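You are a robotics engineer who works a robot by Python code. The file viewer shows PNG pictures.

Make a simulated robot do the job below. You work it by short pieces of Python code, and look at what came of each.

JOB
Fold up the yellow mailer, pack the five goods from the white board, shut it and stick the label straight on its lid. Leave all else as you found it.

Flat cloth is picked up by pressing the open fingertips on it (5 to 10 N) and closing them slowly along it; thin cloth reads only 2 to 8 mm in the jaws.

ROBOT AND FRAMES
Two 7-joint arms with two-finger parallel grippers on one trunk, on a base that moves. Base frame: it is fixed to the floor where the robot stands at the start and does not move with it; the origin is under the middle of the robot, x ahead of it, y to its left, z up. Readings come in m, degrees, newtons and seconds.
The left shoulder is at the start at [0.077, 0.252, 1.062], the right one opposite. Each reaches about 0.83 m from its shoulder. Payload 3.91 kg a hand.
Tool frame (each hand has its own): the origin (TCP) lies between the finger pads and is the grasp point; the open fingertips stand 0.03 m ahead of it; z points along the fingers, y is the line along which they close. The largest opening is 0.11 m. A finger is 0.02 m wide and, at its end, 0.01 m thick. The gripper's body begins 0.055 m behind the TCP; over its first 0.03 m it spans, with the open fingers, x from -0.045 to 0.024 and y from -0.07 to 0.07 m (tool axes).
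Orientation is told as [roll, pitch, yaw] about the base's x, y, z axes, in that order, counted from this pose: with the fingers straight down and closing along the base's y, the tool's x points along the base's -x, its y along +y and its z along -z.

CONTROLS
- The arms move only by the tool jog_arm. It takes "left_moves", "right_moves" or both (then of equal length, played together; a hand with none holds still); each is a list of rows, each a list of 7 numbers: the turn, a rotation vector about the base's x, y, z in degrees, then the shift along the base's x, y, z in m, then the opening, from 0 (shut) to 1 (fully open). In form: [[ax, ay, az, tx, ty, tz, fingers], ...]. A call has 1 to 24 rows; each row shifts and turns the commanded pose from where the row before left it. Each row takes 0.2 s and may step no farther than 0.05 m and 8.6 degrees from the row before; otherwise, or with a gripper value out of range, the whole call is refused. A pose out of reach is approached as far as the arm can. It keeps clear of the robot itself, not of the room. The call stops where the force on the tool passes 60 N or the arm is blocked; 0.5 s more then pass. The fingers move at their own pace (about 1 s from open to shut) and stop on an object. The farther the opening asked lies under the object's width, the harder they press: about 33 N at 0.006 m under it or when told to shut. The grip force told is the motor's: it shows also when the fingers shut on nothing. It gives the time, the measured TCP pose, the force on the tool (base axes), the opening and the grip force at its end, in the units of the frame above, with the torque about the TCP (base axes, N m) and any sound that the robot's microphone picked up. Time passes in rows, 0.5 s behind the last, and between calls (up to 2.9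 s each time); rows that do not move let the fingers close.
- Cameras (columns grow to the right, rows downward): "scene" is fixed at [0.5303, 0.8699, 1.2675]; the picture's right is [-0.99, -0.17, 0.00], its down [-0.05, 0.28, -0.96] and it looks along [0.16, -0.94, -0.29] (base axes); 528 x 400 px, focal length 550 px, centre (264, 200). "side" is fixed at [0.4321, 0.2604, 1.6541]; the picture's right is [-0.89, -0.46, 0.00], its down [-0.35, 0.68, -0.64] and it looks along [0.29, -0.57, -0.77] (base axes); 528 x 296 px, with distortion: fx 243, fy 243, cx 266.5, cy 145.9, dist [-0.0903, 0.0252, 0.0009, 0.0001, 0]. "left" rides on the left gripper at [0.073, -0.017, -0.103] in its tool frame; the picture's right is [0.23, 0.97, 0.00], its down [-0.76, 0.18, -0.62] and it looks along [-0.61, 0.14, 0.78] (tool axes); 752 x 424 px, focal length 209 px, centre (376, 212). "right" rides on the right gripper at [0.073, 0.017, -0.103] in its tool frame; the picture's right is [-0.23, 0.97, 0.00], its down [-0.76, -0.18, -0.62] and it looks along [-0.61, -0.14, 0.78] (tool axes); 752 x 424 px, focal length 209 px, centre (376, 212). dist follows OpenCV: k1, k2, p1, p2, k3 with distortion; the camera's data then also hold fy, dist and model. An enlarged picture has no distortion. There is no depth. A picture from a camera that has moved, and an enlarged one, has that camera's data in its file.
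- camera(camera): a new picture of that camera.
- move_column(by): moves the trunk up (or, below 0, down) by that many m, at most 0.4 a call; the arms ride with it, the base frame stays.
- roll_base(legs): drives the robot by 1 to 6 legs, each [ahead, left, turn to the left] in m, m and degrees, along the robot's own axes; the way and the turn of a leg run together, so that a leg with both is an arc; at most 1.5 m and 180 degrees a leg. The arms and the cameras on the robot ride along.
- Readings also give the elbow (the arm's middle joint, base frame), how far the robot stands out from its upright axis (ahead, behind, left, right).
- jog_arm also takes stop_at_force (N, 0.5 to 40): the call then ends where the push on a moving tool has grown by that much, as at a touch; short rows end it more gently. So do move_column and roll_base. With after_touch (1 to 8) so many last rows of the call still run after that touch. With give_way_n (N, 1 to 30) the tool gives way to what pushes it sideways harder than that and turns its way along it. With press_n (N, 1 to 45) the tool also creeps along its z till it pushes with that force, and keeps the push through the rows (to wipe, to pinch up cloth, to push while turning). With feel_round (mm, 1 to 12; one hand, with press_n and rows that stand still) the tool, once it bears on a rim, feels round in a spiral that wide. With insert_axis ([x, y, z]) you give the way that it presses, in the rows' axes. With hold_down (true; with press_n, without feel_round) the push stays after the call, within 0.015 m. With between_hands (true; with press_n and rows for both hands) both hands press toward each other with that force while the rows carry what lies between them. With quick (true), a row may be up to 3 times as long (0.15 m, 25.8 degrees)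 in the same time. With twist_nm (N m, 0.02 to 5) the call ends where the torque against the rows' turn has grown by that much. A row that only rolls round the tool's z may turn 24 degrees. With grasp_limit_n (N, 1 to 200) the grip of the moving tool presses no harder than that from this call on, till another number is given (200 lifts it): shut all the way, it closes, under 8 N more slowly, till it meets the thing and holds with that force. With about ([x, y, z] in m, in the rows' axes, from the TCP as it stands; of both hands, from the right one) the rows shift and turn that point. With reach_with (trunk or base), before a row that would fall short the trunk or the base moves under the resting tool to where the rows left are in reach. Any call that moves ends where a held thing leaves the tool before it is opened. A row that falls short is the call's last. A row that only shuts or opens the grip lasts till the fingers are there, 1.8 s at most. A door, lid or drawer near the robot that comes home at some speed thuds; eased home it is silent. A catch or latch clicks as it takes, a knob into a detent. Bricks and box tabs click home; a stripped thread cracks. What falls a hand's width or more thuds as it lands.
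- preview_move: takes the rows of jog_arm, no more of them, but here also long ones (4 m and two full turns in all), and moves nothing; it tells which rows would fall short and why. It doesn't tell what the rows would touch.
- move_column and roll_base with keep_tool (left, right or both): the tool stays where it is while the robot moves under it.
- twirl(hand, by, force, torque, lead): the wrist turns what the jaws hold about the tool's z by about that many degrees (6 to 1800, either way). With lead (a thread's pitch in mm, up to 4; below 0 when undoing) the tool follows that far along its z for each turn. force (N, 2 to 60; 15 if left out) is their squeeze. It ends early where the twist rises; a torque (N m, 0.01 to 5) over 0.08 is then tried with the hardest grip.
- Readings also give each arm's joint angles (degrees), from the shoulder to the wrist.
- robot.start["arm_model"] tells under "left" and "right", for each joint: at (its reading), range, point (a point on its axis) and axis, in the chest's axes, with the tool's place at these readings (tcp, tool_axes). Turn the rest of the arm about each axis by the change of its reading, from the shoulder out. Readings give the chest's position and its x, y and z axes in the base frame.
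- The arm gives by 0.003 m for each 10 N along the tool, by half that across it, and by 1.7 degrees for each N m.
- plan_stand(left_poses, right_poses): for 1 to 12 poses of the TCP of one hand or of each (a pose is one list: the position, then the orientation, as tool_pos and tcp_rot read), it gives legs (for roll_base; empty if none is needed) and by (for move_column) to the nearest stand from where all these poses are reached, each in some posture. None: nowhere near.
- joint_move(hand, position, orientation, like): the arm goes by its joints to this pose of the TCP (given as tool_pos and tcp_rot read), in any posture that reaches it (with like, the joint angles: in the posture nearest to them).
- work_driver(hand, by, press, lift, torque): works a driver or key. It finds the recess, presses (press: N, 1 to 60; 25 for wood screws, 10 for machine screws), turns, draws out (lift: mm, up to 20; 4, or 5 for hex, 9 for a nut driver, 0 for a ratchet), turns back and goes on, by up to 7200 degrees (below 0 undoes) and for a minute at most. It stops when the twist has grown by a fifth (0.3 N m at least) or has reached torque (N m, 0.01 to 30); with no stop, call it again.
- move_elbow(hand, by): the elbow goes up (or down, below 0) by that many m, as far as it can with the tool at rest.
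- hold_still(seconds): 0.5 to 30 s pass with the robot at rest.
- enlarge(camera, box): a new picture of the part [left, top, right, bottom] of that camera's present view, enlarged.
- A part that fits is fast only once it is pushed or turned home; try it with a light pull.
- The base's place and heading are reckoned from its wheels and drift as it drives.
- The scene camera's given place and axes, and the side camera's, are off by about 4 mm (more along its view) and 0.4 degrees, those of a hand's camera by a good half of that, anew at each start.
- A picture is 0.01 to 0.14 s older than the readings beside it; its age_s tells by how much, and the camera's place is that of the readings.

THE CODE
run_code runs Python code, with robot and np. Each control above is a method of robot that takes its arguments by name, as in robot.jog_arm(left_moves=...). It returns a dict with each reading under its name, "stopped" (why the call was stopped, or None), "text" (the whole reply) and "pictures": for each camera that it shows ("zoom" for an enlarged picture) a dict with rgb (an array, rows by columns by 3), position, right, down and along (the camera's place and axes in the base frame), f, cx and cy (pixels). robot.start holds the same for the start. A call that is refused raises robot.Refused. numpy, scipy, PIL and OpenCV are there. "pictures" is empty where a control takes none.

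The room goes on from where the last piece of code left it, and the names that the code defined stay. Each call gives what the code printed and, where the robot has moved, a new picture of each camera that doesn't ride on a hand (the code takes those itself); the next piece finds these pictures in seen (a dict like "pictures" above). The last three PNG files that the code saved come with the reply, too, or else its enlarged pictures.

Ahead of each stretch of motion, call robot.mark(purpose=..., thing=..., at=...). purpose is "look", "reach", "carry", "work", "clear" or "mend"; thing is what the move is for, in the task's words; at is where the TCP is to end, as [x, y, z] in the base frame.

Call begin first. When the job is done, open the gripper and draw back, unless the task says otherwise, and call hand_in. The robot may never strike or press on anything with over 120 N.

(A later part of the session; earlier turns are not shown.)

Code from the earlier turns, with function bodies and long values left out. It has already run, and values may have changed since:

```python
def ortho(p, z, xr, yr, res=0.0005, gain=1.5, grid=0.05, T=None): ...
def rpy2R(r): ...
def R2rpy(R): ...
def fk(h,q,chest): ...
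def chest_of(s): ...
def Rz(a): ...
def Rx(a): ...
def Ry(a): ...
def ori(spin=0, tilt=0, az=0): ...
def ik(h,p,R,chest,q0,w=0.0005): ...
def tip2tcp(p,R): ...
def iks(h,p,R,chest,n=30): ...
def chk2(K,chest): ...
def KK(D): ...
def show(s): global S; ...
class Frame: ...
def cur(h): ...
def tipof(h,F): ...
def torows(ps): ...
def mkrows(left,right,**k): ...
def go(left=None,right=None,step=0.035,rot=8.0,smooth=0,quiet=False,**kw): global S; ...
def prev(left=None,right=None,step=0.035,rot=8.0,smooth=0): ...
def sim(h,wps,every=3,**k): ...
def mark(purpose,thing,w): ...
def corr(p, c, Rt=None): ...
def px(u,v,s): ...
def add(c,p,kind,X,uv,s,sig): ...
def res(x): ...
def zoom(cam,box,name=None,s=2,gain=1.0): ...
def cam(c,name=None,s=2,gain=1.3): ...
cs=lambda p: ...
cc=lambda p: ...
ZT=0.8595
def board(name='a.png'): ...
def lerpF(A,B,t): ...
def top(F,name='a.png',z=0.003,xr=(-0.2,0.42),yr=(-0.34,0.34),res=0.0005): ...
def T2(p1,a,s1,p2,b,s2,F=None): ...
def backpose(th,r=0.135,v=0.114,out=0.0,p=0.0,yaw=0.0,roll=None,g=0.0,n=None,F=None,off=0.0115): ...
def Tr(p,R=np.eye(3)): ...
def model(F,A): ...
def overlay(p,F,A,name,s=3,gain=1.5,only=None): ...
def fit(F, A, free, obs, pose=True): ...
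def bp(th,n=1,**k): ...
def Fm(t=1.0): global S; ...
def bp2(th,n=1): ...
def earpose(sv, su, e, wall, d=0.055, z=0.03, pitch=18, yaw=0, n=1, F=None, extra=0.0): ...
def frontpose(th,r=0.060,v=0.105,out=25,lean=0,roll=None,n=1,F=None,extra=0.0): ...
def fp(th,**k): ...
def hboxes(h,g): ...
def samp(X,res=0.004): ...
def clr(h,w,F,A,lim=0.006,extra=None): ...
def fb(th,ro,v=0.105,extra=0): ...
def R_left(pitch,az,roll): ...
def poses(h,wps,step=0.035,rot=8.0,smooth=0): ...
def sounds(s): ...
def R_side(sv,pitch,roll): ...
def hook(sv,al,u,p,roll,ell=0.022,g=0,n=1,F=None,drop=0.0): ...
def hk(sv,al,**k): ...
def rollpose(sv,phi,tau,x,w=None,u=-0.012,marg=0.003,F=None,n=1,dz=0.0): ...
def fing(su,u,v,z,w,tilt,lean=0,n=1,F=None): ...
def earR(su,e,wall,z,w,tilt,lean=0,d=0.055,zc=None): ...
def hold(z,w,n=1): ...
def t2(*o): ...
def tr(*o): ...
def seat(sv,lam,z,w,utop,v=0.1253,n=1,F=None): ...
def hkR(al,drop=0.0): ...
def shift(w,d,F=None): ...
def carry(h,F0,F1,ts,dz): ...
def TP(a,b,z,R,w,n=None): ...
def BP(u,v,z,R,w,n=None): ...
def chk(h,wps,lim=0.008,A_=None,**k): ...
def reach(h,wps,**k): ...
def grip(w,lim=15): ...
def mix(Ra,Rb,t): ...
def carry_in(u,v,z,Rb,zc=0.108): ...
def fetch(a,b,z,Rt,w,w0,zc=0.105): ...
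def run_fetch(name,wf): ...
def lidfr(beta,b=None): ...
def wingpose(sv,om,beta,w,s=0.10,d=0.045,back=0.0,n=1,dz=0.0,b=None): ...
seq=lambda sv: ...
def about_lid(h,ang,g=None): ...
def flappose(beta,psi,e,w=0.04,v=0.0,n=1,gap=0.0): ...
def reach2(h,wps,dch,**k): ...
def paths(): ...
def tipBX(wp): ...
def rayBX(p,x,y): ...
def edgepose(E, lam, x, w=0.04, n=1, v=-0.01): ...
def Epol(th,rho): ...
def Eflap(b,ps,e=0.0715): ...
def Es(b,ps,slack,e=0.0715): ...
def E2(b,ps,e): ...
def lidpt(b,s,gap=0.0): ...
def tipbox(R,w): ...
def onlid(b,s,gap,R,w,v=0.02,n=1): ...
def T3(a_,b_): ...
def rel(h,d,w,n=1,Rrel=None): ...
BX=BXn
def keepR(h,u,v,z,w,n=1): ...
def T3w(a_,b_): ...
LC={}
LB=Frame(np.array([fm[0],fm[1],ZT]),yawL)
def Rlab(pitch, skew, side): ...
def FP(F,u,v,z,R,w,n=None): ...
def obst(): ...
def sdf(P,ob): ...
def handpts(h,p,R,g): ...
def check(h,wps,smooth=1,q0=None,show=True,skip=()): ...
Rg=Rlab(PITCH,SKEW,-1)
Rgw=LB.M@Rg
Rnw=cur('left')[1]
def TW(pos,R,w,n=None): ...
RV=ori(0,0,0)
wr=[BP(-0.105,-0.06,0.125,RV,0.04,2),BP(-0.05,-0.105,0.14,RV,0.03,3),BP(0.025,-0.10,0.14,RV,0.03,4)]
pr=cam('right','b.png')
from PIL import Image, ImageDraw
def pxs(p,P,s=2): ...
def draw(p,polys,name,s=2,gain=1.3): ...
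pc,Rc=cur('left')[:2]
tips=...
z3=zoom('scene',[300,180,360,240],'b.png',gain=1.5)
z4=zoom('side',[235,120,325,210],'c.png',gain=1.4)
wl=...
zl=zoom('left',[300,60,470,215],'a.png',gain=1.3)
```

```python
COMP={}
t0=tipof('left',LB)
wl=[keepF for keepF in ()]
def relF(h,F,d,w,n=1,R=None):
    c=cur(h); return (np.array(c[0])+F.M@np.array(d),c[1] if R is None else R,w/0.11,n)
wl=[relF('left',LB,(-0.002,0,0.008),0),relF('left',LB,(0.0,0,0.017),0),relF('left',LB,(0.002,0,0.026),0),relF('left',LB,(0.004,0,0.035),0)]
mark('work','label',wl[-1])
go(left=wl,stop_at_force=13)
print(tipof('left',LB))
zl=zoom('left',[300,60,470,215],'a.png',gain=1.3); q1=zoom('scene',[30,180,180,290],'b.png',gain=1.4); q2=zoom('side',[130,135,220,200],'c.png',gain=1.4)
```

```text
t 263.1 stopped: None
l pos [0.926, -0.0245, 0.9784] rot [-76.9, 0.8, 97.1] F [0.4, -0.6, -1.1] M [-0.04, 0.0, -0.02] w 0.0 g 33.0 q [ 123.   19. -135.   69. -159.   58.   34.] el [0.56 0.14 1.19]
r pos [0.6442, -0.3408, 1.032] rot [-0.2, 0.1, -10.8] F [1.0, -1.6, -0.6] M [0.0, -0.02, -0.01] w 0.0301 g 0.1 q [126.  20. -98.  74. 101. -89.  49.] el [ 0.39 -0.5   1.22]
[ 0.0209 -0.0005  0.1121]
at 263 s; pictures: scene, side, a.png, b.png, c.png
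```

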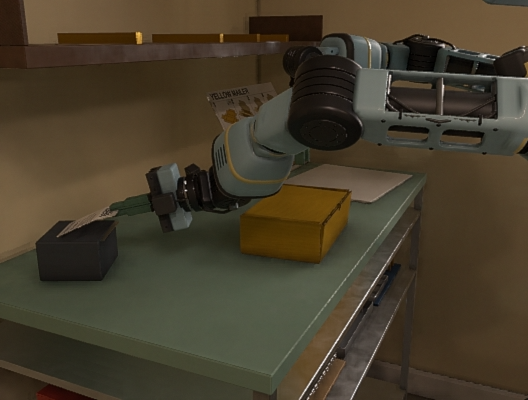

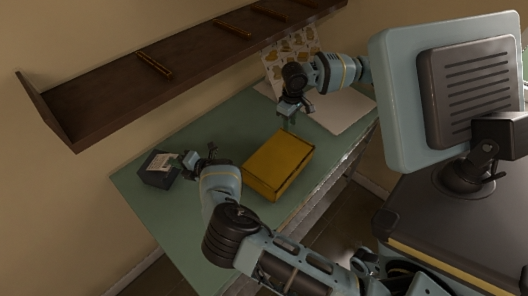

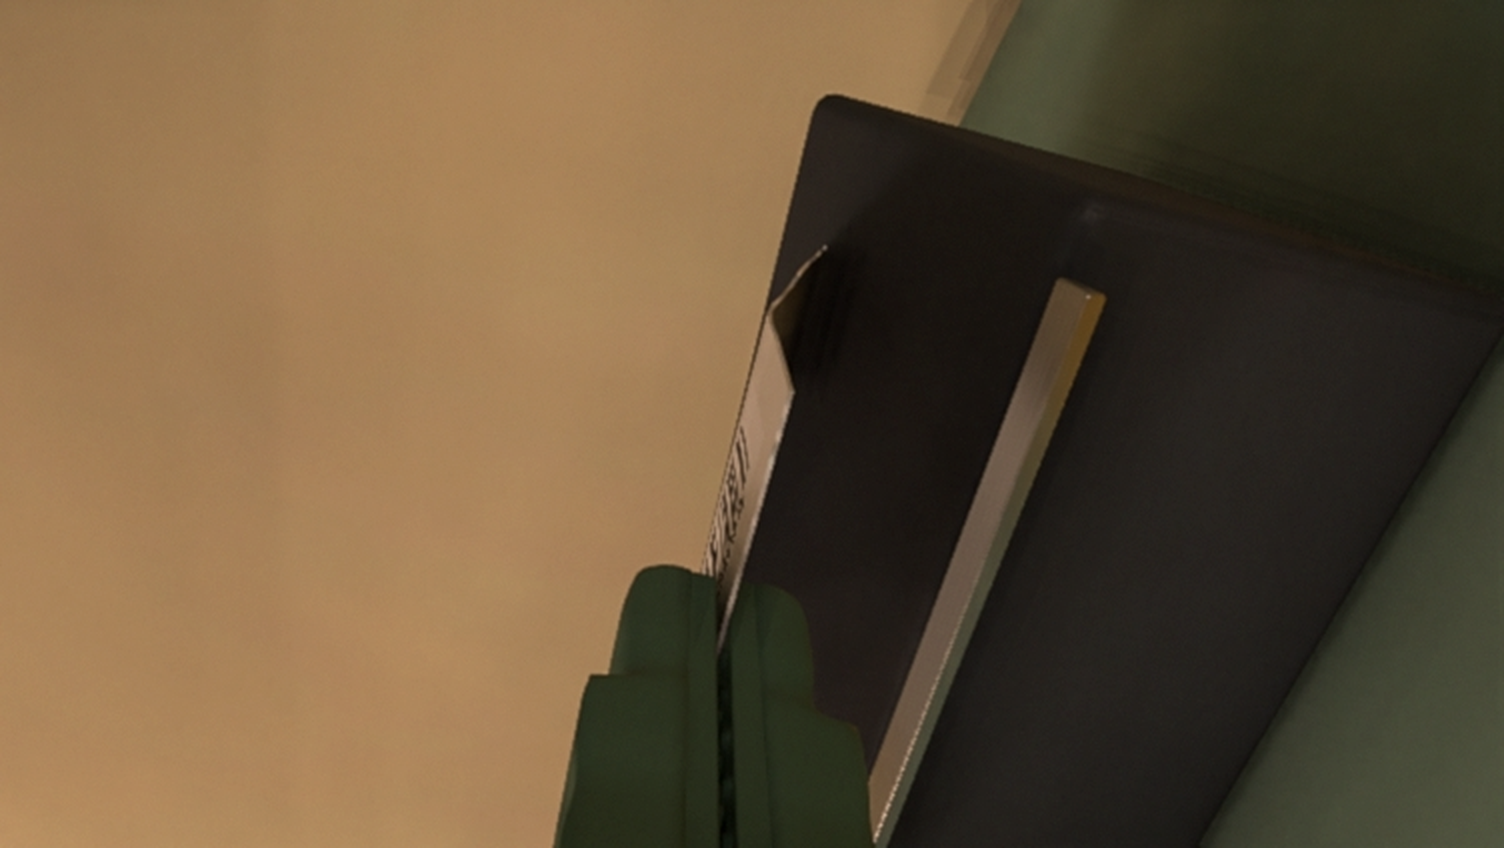

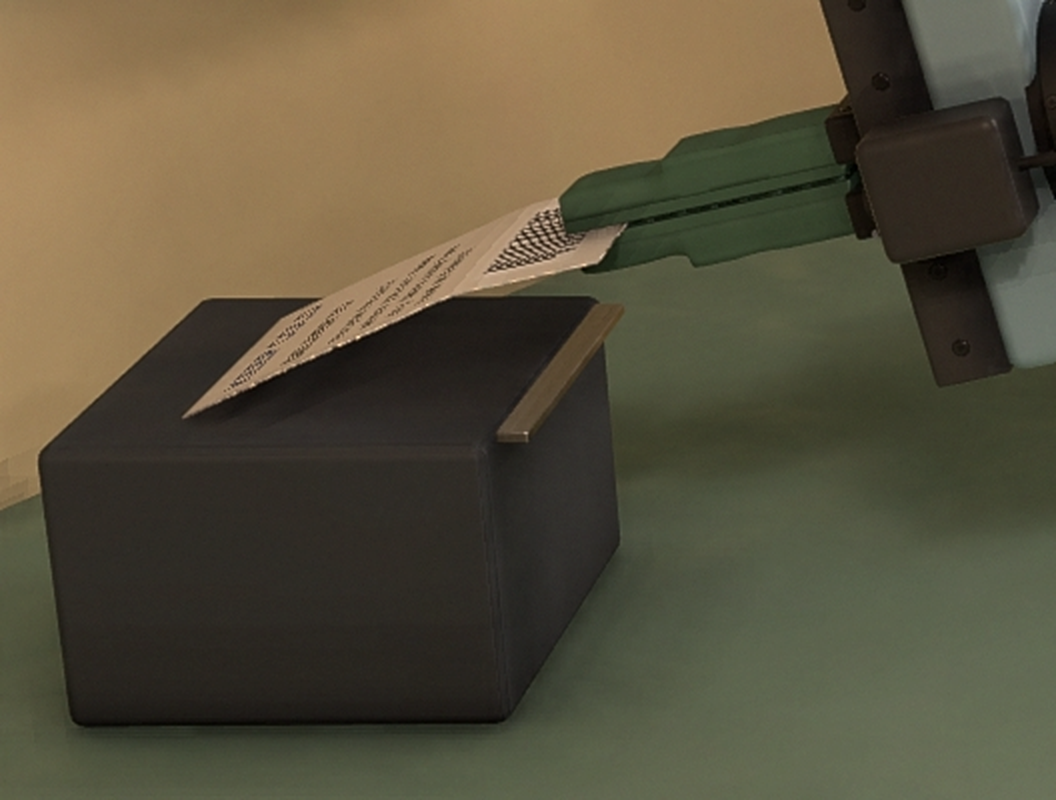

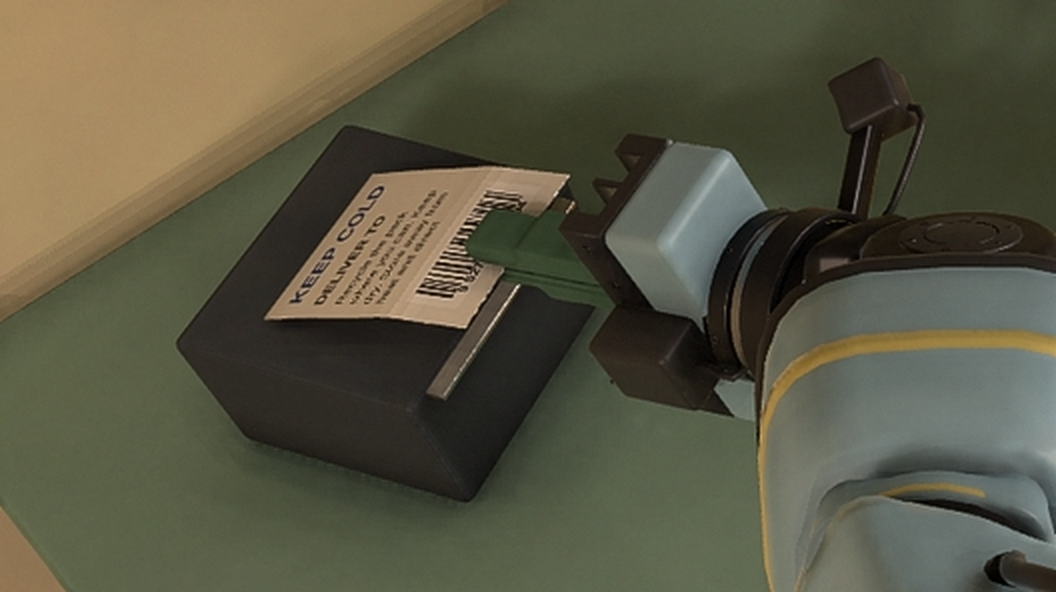

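```python
C={'FL':T3w((q1,(602,264)),(q2,(465,329))),'BL':T3w((q1,(183,417)),(q2,(264,320))),'FR':T3w((zl,(795,391)),(q2,(571,174))),'BR':T3w((zl,(827,246)),(q2,(372,174)))}
for k in C: print(k,np.round(LB.l(C[k]),4))
print('tip',tipof('left',LB))
Rh=LB.M.T@cur('left')[1]; print(np.round(Rh,4)); print(np.round(Rg,4))
# lid corners: side zoom z4 and scene zoom z3, right camera pr
def onplane(p,x,y,z,F=BX):
    d=np.array(p['along'])+np.array(p['right'])*(x/2-p['cx'])/p['f']+np.array(p['down'])*(y/2-p['cy'])/p['f']
    o=np.array(p['position']); s=(ZT+z-o[2])/d[2]; return np.round(F.l(o+s*d),4)
print('lid FR',T3((z3,(752,168)),(z4,(738,181))),T3((z3,(752,168)),(pr,(646,29))))
print('lid FL side',onplane(z4,503,463,0.0765),'FR side',onplane(z4,738,181,0.0765),'BR side',onplane(z4,528,56,0.0805),'back edge side',onplane(z4,280,296,0.0805))
print('right cam: FR',onplane(pr,646,29,0.0765),'front',onplane(pr,720,1,0.0765),'BR',onplane(pr,745,393,0.0805),'BL',onplane(pr,1228,300,0.0805),'left edge',onplane(pr,1358,5,0.078),'outer BL',onplane(pr,1250,302,0.0816),'outer BR',onplane(pr,728,401,0.0816),'outer FR',onplane(pr,606,28,0.0816),'outer L',onplane(pr,1405,3,0.0816))
```

```text
FL [0.0056 0.0393 0.1155]
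BL [0.1117 0.0394 0.076 ]
FR [ 0.005 -0.037  0.116]
BR [ 0.1114 -0.0367  0.0761]
tip [ 0.0209 -0.0005  0.1121]
[[-0.0547 -0.2271  0.9723]
 [-0.9984 -0.0012 -0.0564]
 [ 0.014  -0.9739 -0.2266]]
[[-0.051  -0.225   0.973 ]
 [-0.9986  0.     -0.0523]
 [ 0.0118 -0.9744 -0.2246]]
lid FR [-0.076  -0.1169  0.0757] [-0.0762 -0.1181  0.0753]
lid FL side [-0.0777  0.1167  0.0765] FR side [-0.0764 -0.1161  0.0765] BR side [ 0.0767 -0.1192  0.0805] back edge side [0.0781 0.1106 0.0805]
right cam: FR [-0.076  -0.1178  0.0765] front [-0.0767 -0.0908  0.0765] BR [ 0.0772 -0.1199  0.0805] BL [0.077  0.1177 0.0805] left edge [-0.0266  0.1161  0.078 ] outer BL [0.0797 0.1271 0.0816] outer BR [ 0.0796 -0.1304  0.0816] outer FR [-0.0787 -0.13    0.0816] outer L [-0.0241  0.1269  0.0816]
at 263 s; pictures: none, as the robot has not moved
```

```python
Rp=Rh.copy()
def yawed(a): return Rz(a)@Rp
print(tipof('left',BX), LB.yaw-BX.yaw)
dyaw=LB.yaw-BX.yaw
t0=tipof('left',BX)
VL=-0.0007-0.0017
wl=[FP(BX,t0[0]-0.012,t0[1]-0.008,0.135,yawed(dyaw),0,1),FP(BX,0.17,0.20,0.152,yawed(dyaw*0.75),0),FP(BX,0.07,0.10,0.155,yawed(dyaw*0.35),0),FP(BX,-0.012,0.025,0.145,yawed(dyaw*0.06),0),FP(BX,-0.0335,VL,0.130,yawed(0),0,2)]
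qe=check('left',wl)
r=prev(left=wl)
w_all=wl+[FP(BX,-0.039,VL,0.094,Rp,0),FP(BX,-0.039,VL,0.094,Rp,0.008),FP(BX,-0.065,VL,0.10,Rp,0.008)]
check('left',w_all); r=prev(left=w_all)
```

```text
[0.2711 0.2715 0.1121] 20.94751368427285
 n 16 err 0.0 qmin [ 123.   -2. -135.   69. -159.   58.   33.] qmax [ 134.   22. -124.  119. -155.  103.   44.] qend [ 128.   -2. -124.  117. -155.  103.   44.] elbow [0.51 0.17 0.36]
   [(('box', 'body'), 0.024, 12), (('bar', 'tip+'), 0.0281, 0)]
rows 15 every row is in reach
 n 20 err 0.0 qmin [ 123.   -6. -135.   69. -159.   58.   33.] qmax [ 134.   22. -124.  119. -155.  109.   47.] qend [ 124.   -6. -126.  119. -157.  109.   47.] elbow [0.51 0.15 0.34]
   [(('box', 'root+'), -0.0005, 18), (('box', 'tip+'), -0.0003, 18), (('box', 'tip-'), 0.0164, 17), (('box', 'root-'), 0.022, 17), (('box', 'body'), 0.024, 12), (('box', 'carr+'), 0.0271, 17), (('bar', 'tip+'), 0.0281, 0)]
rows 19 every row is in reach
at 263 s; pictures: scene, side
```

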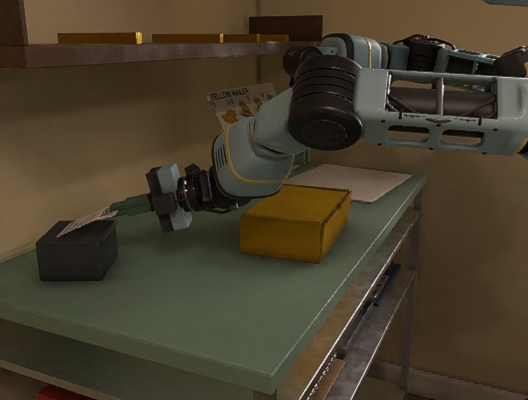

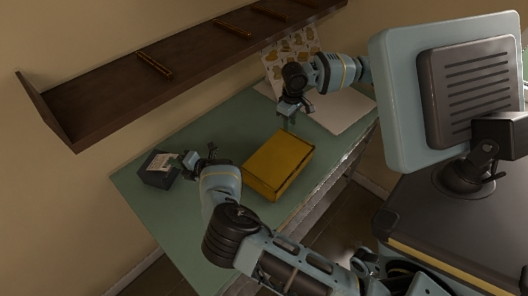

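```python
wl=[FP(BX,t0[0]-0.010,t0[1]-0.006,0.140,yawed(dyaw),0,1),FP(BX,0.17,0.20,0.160,yawed(dyaw*0.75),0),FP(BX,0.07,0.10,0.162,yawed(dyaw*0.35),0),FP(BX,-0.012,0.025,0.153,yawed(dyaw*0.06),0),FP(BX,-0.032,VL,0.140,yawed(0),0,2)]
mark('carry','label',wl[-1])
go(left=wl,smooth=1)
print(tipof('left',BX))
pr=cam('right','a.png'); q1=zoom('scene',[230,150,370,260],'b.png',gain=1.4); q2=zoom('side',[235,120,325,210],'c.png',gain=1.4)
```

```text
t 266.6 stopped: None
l pos [0.5771, -0.2276, 1.0061] rot [-76.9, 0.8, 76.6] F [1.1, -0.4, -0.1] M [-0.02, 0.02, -0.03] w 0.0 g 32.9 q [ 133.   -5. -126.  117. -150.  101.   48.] el [0.53 0.01 1.25]
r pos [0.6444, -0.3408, 1.0315] rot [-0.2, 0.2, -10.8] F [0.0, -0.3, 0.6] M [0.0, -0.03, 0.0] w 0.0301 g 0.1 q [126.  20. -98.  74. 101. -89.  49.] el [ 0.39 -0.51  1.22]
[-0.0326 -0.0032  0.1398]
at 267 s; pictures: scene, side, a.png, b.png, c.png
```

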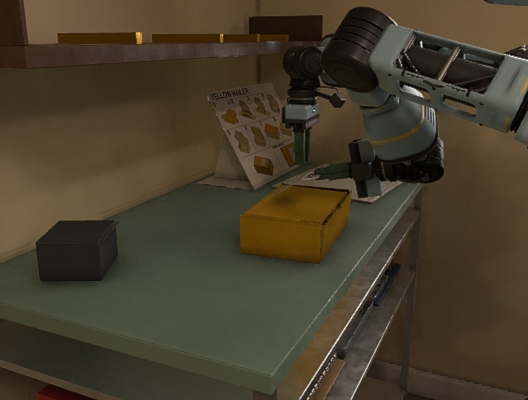

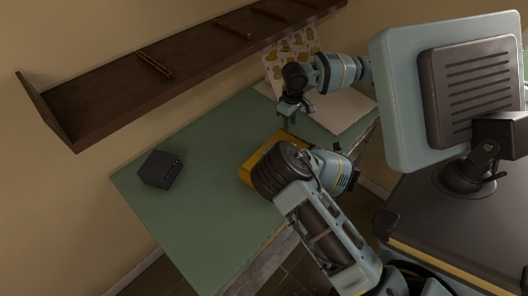

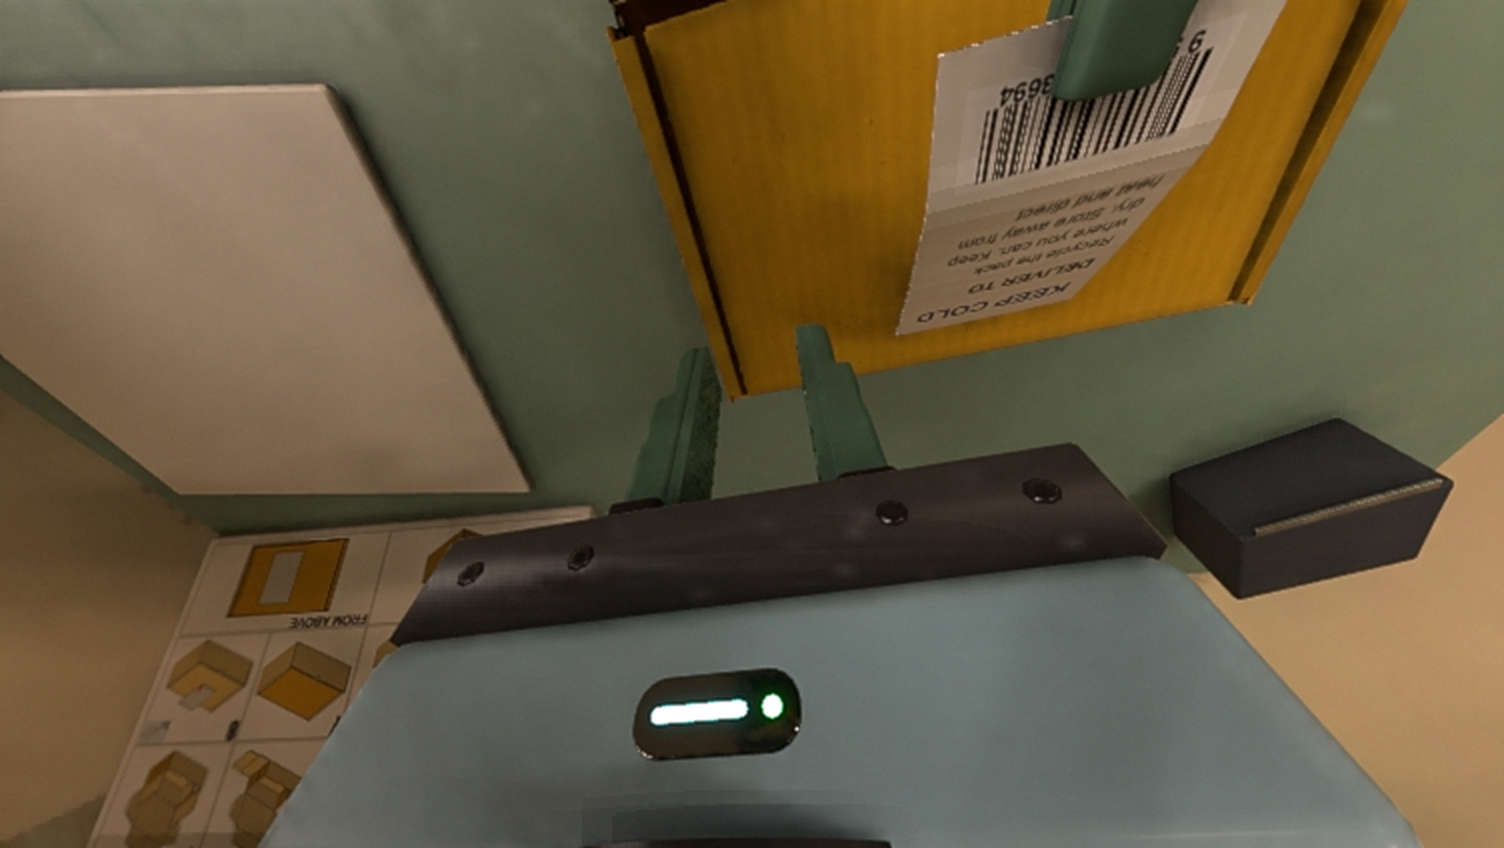

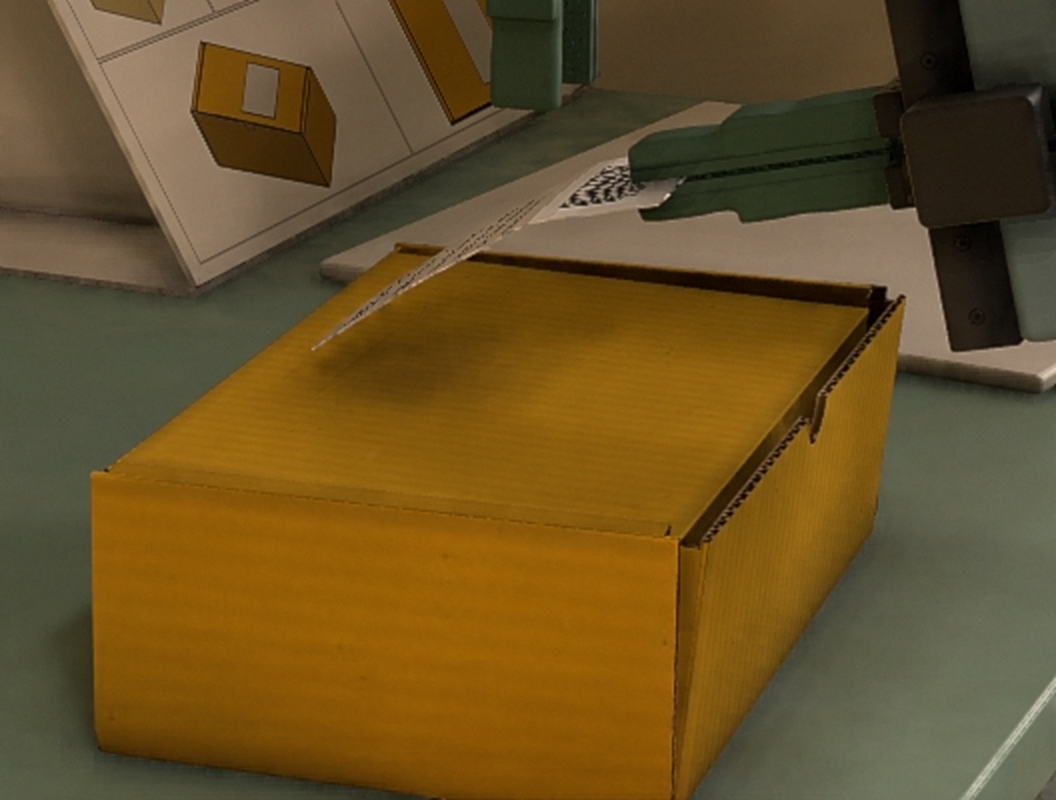

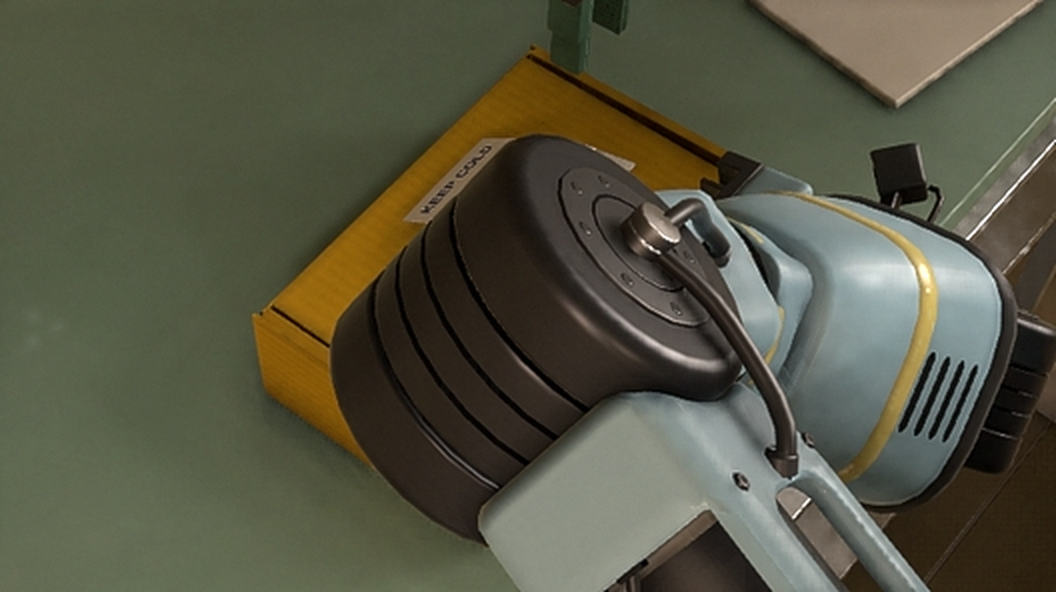

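```python
Cn={'BL':T3((pr,(1069,299)),(q1,(312,350))),'BL2':T3((pr,(1069,299)),(q2,(404,219))),'BL3':T3((q1,(312,350)),(q2,(404,219))),'BR':T3((pr,(895,334)),(q2,(483,138))),'FR':T3((pr,(938,56)),(q2,(636,164)))}
for k in Cn: print(k,Cn[k])
print('same-camera yaw',onplane(pr,1069,299,0.0945),onplane(pr,895,334,0.0945),'lid back edge',onplane(pr,1228,300,0.0805),onplane(pr,745,393,0.0805))
print('hand',np.round(BX.M.T@cur('left')[1],4))
```

```text
BL [0.0523 0.0358 0.0921]
BL2 [0.0518 0.035  0.0933]
BL3 [0.0529 0.034  0.0916]
BR [ 0.0528 -0.0403  0.0922]
FR [-0.047  -0.0408  0.1423]
same-camera yaw [0.0513 0.0345 0.0945] [ 0.0512 -0.0407  0.0945] lid back edge [0.0766 0.117  0.0805] [ 0.077  -0.1198  0.0805]
hand [[-0.0469 -0.227   0.9728]
 [-0.9988 -0.003  -0.0488]
 [ 0.014  -0.9739 -0.2266]]
at 267 s; pictures: none, as the robot has not moved
```

```python
VL=-0.0018
Rp2=BX.M.T@cur('left')[1]
wl=[FP(BX,-0.029,VL,0.133,Rp2,0,1),FP(BX,-0.0278,VL,0.127,Rp2,0,1),FP(BX,-0.0335,VL,0.115,Rp2,0,1),FP(BX,-0.037,VL,0.105,Rp2,0,1),FP(BX,-0.0388,VL,0.0945,Rp2,0,2)]
wr=[BP(0.028,-0.085,0.138,RV,0.03,1),BP(0.033,-0.06,0.133,RV,0.03,1),BP(0.037,-0.033,0.124,RV,0.03,1),BP(0.038,-0.012,0.112,RV,0.03,1),BP(0.038,-0.001,0.094,RV,0.03,2)]
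r=prev(left=wl,right=wr)
mark('carry','label',wl[-1])
go(left=wl,right=wr)
print(tipof('left',BX),tipof('right',BX))
pr=cam('right','a.png'); q1=zoom('scene',[230,160,370,260],'b.png',gain=1.4); pl=cam('left','c.png')
```

```text
rows 6 every row is in reach
t 268.4 stopped: None
l pos [0.572, -0.2234, 0.9606] rot [-76.9, 0.8, 76.6] F [-0.7, -0.2, 0.0] M [-0.01, 0.03, 0.01] w 0.0 g 33.2 q [ 127.   -7. -130.  115. -154.  102.   51.] el [ 0.53 -0.    1.22]
r pos [0.676, -0.2438, 0.9823] rot [-0.2, -0.2, -10.8] F [-1.3, -0.6, 0.3] M [0.03, 0.03, 0.0] w 0.0301 g 0.1 q [120.   4. -99.  61.  99. -85.  52.] el [ 0.43 -0.42  1.19]
[-0.0384 -0.      0.0943] [0.0385 0.0006 0.0928]
at 268 s; pictures: scene, side, a.png, b.png, c.png
```

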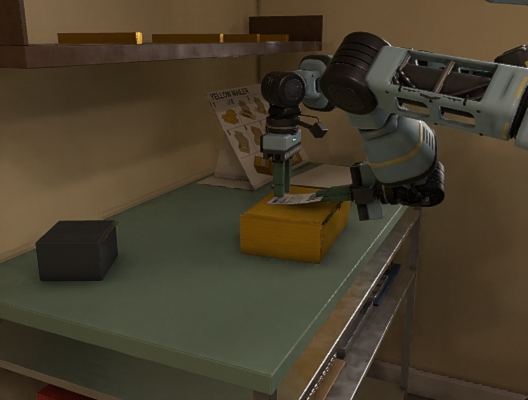

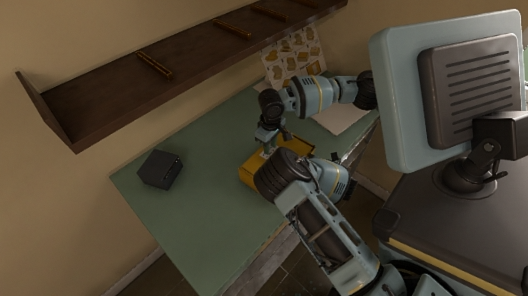

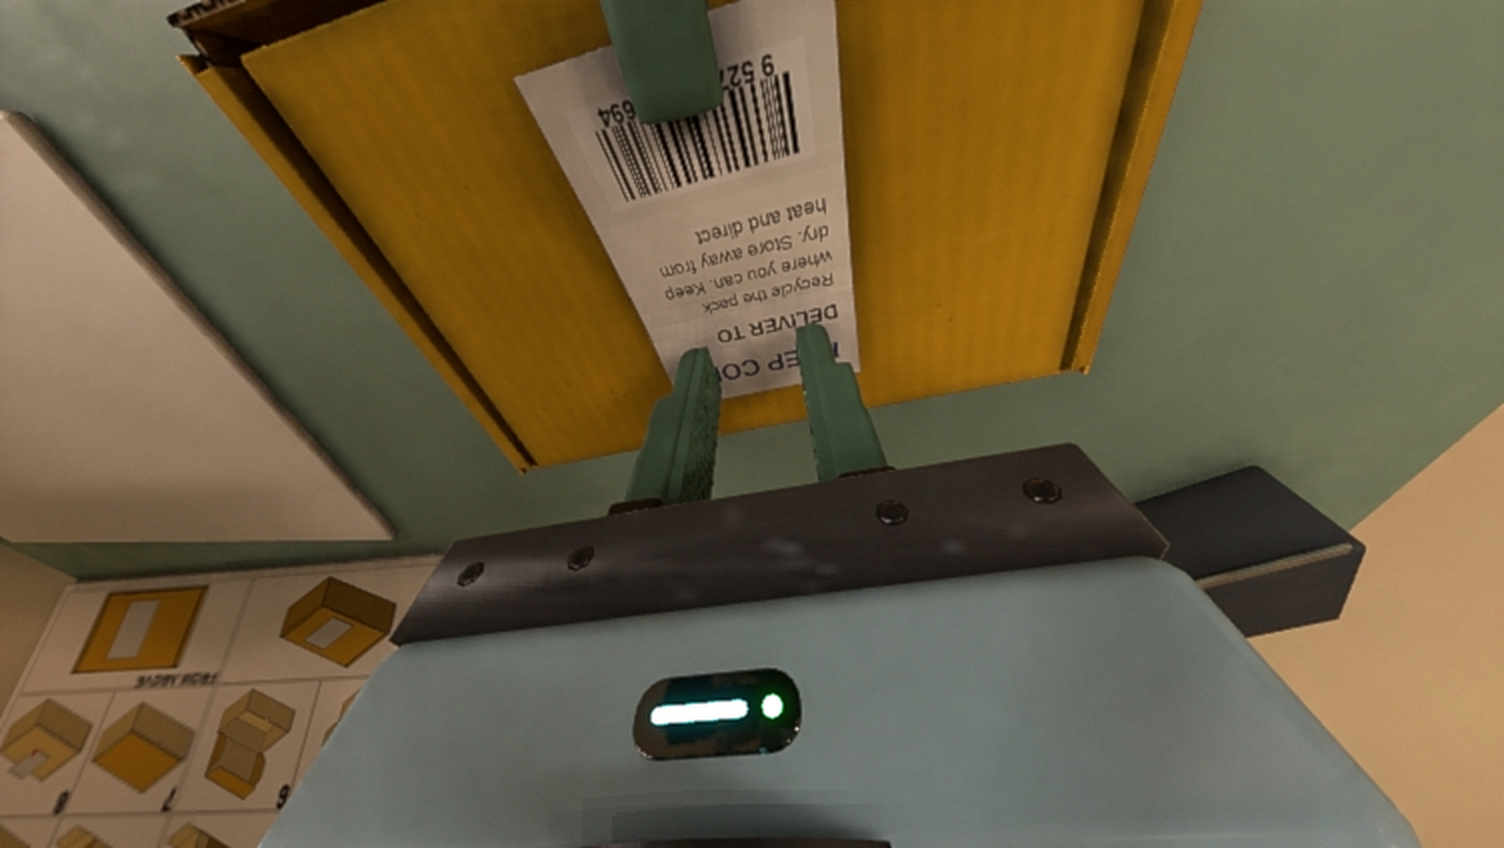

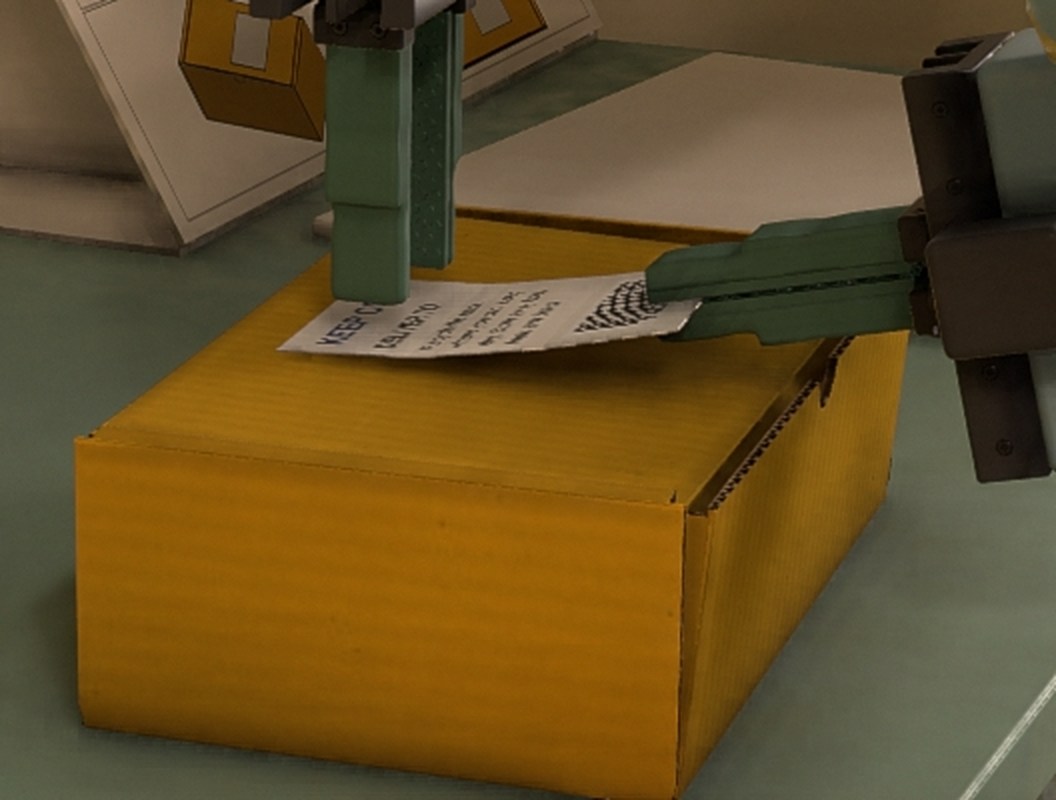

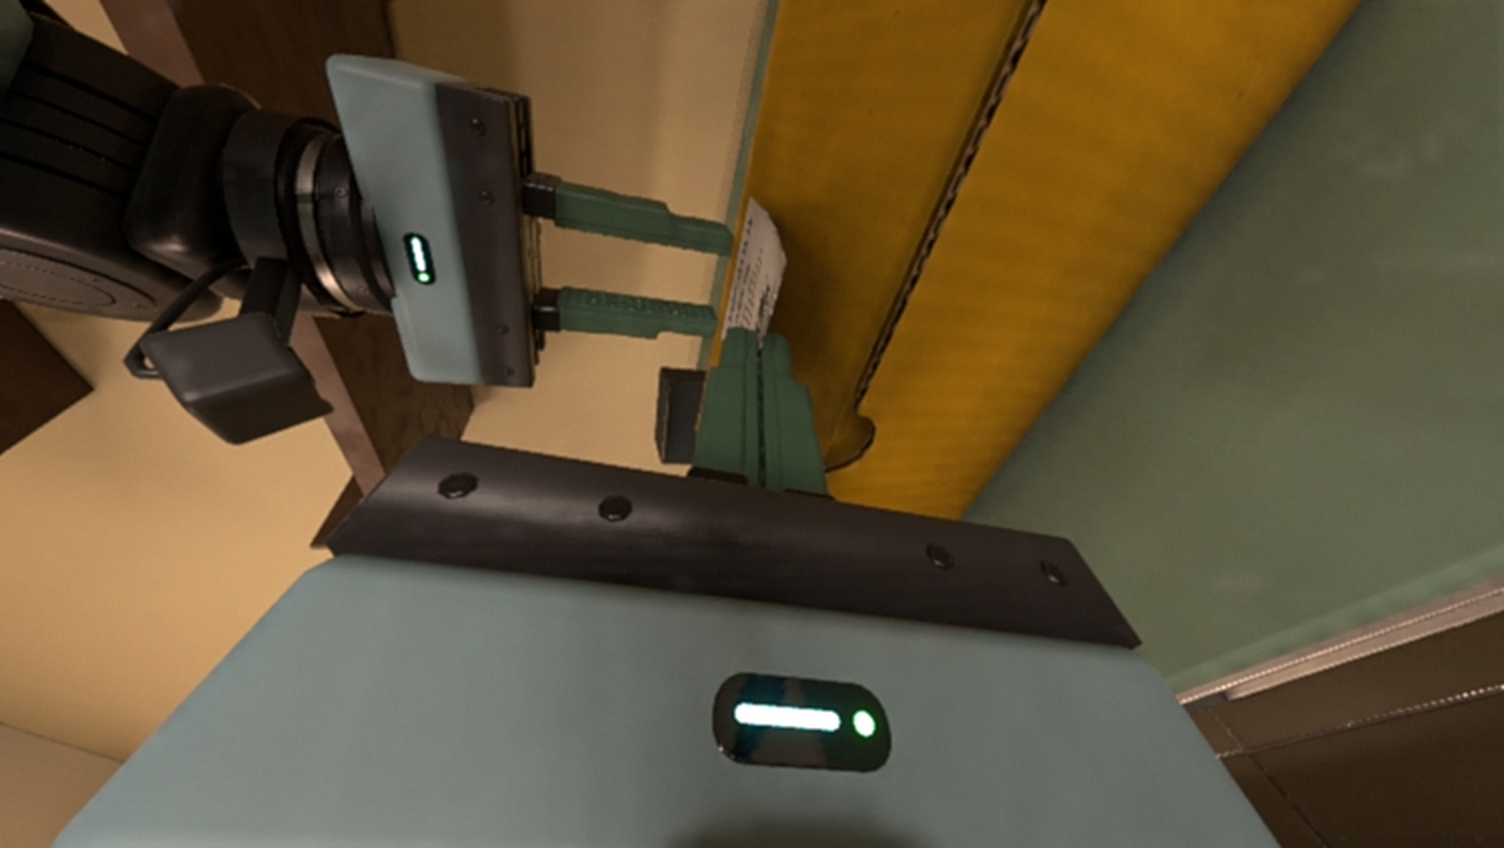

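```python
print('label FR',onplane(pr,514,77,0.0975),'near edge pt',onplane(pr,740,4,0.0975),'left edge near',onplane(pr,835,3,0.096),'BL',onplane(pr,859,372,0.0802),'far edge pt',onplane(pr,725,398,0.0802),'right edge far',onplane(pr,660,358,0.0797),'left edge mid',onplane(pr,855,300,0.0792))
print('lid FR',onplane(pr,242,57,0.0757),'BR',onplane(pr,532,466,0.0805),'BL',onplane(pr,1069,369,0.0805),'left',onplane(pr,1137,3,0.0765),'front',onplane(pr,395,2,0.0757))
ortho(pr,ZT+0.080,(-0.1,0.1),(-0.14,0.14),0.00025,0.02,T=BX.T).save('a.png')
```

```text
label FR [-0.0539 -0.0366  0.0975] near edge pt [-0.0535  0.0187  0.0975] left edge near [-0.049   0.0392  0.096 ] BL [0.0586 0.0397 0.0802] far edge pt [ 0.0588 -0.0169  0.0802] right edge far [ 0.0345 -0.0371  0.0797] left edge mid [0.0281 0.0407 0.0792]
lid FR [-0.0772 -0.116   0.0757] BR [ 0.0765 -0.1196  0.0805] BL [0.0759 0.1219 0.0805] left [-0.0331  0.1167  0.0765] front [-0.0767 -0.0673  0.0757]
at 268 s; pictures: a.png
```

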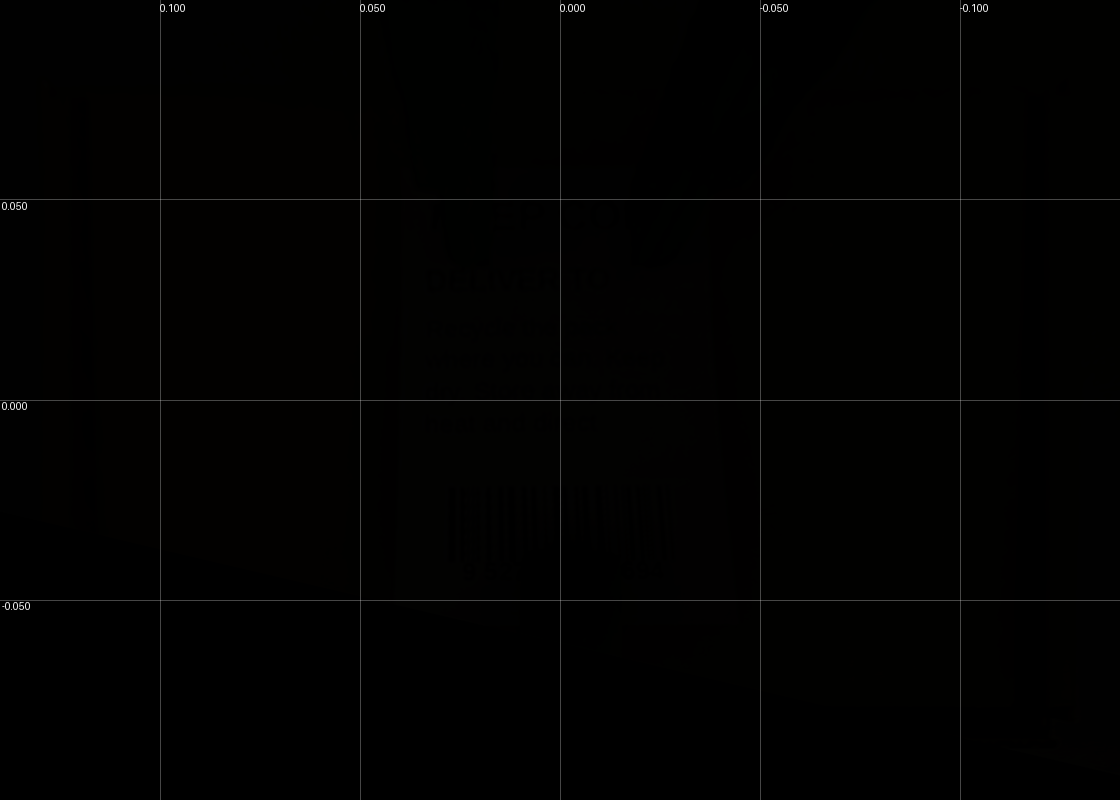

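```python
wr=[keepR('right',0.040,0.0012,0.084,0.03),keepR('right',0.040,0.0012,0.079,0.03),keepR('right',0.040,0.0012,0.0765,0.03)]
mark('work','label',wr[-1])
go(right=wr,stop_at_force=8)
print(tipof('left',BX),tipof('right',BX))
q1=zoom('scene',[250,170,350,240],'b.png',gain=1.4)
```

```text
>> ["stopped in row 3 (right hand): the force on the tool changed by as much as was asked; the commanded pose now lies on the row's line, as far along as the tool got"]
t 270.0 stopped: stopped in row 3 (right hand): the force on the tool changed by as much as was asked; the commanded pose now lies on the row's line, as far along as the tool got
l pos [0.572, -0.2234, 0.9606] rot [-76.9, 0.8, 76.6] F [-0.1, 0.4, 0.0] M [0.0, 0.0, -0.01] w 0.0 g 32.9 q [ 127.   -7. -130.  115. -154.  102.   51.] el [ 0.53 -0.    1.22]
r pos [0.6775, -0.2447, 0.9718] rot [-0.2, -0.2, -10.8] F [0.0, -0.2, 0.7] M [-0.01, -0.03, 0.0] w 0.0301 g 0.1 q [119.   4. -99.  60.  98. -85.  51.] el [ 0.43 -0.42  1.19]
[-0.0384 -0.      0.0943] [0.0401 0.     0.0823]
at 270 s; pictures: scene, side, b.png
```

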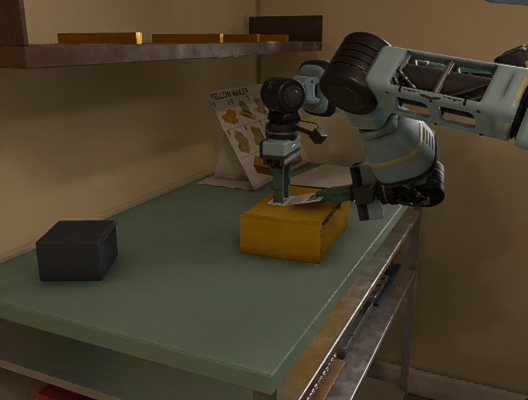

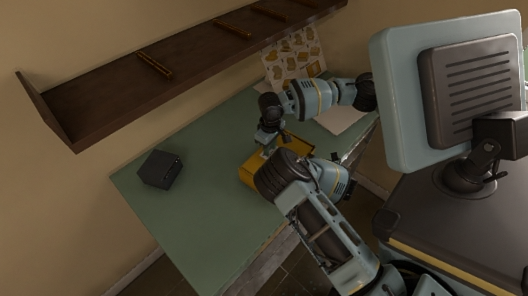

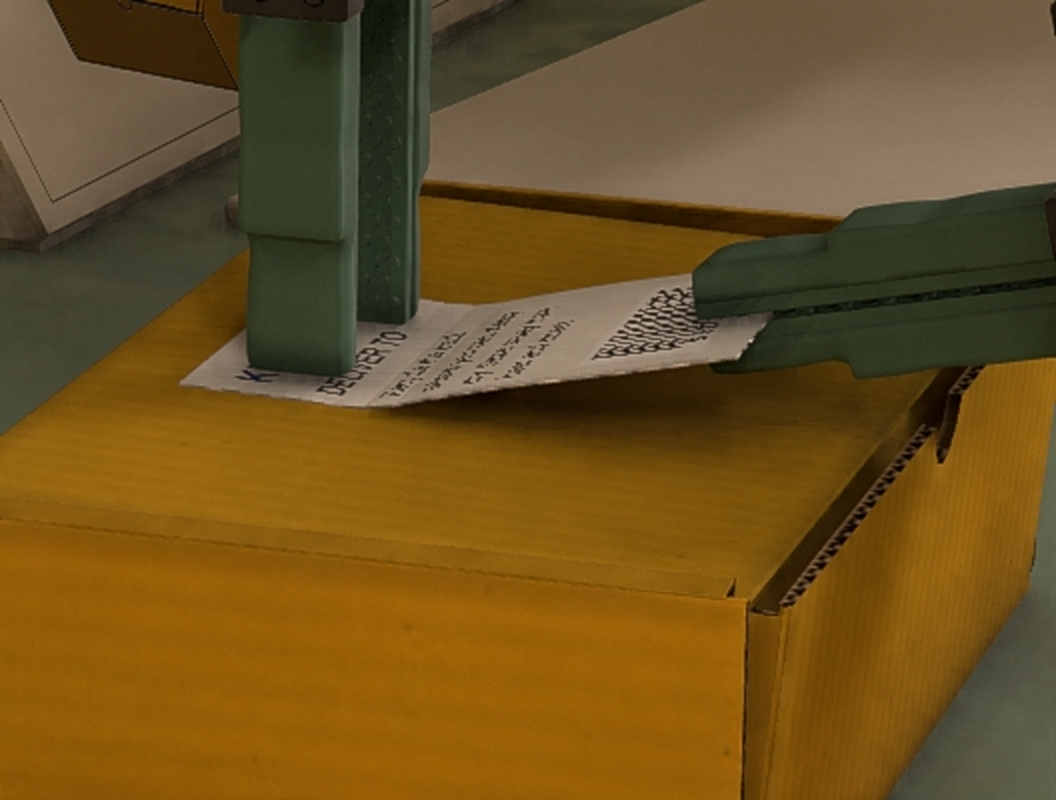

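```python
wr=[keepR('right',0.0401,0.0003,0.0787,0.03,1),keepR('right',0.0401,0.0003,0.0787,0.03,5)]
wl=[keepR('left',-0.0384,0.0,0.0943,0.0,1),keepR('left',-0.0386,0.0,0.0955,0.008,2),keepR('left',-0.048,0.0,0.0972,0.008,1),keepR('left',-0.062,0.0,0.0995,0.008,1),keepR('left',-0.078,0.003,0.104,0.008,1)]
r=prev(left=wl,right=wr)
mark('clear','label',wl[-1])
go(left=wl,right=wr)
print(tipof('left',BX),tipof('right',BX))
pr=cam('right','a.png'); q1=zoom('scene',[250,170,350,240],'b.png',gain=1.4)
```

```text
rows 6 every row is in reach
t 271.6 stopped: None
l pos [0.5345, -0.2141, 0.9713] rot [-77.0, 0.8, 76.5] F [-0.5, -0.3, 0.7] M [0.01, 0.02, 0.0] w 0.0072 g 0.0 q [ 130.  -11. -129.  121. -149.  108.   56.] el [ 0.51 -0.01  1.23]
r pos [0.6774, -0.2446, 0.9717] rot [-0.1, -0.4, -10.9] F [-1.2, -0.9, 7.9] M [0.02, -0.02, -0.01] w 0.0298 g 0.1 q [119.   4. -99.  61.  98. -85.  52.] el [ 0.43 -0.42  1.18]
[-0.077   0.0021  0.1051] [0.0401 0.0001 0.0822]
at 272 s; pictures: scene, side, a.png, b.png
```

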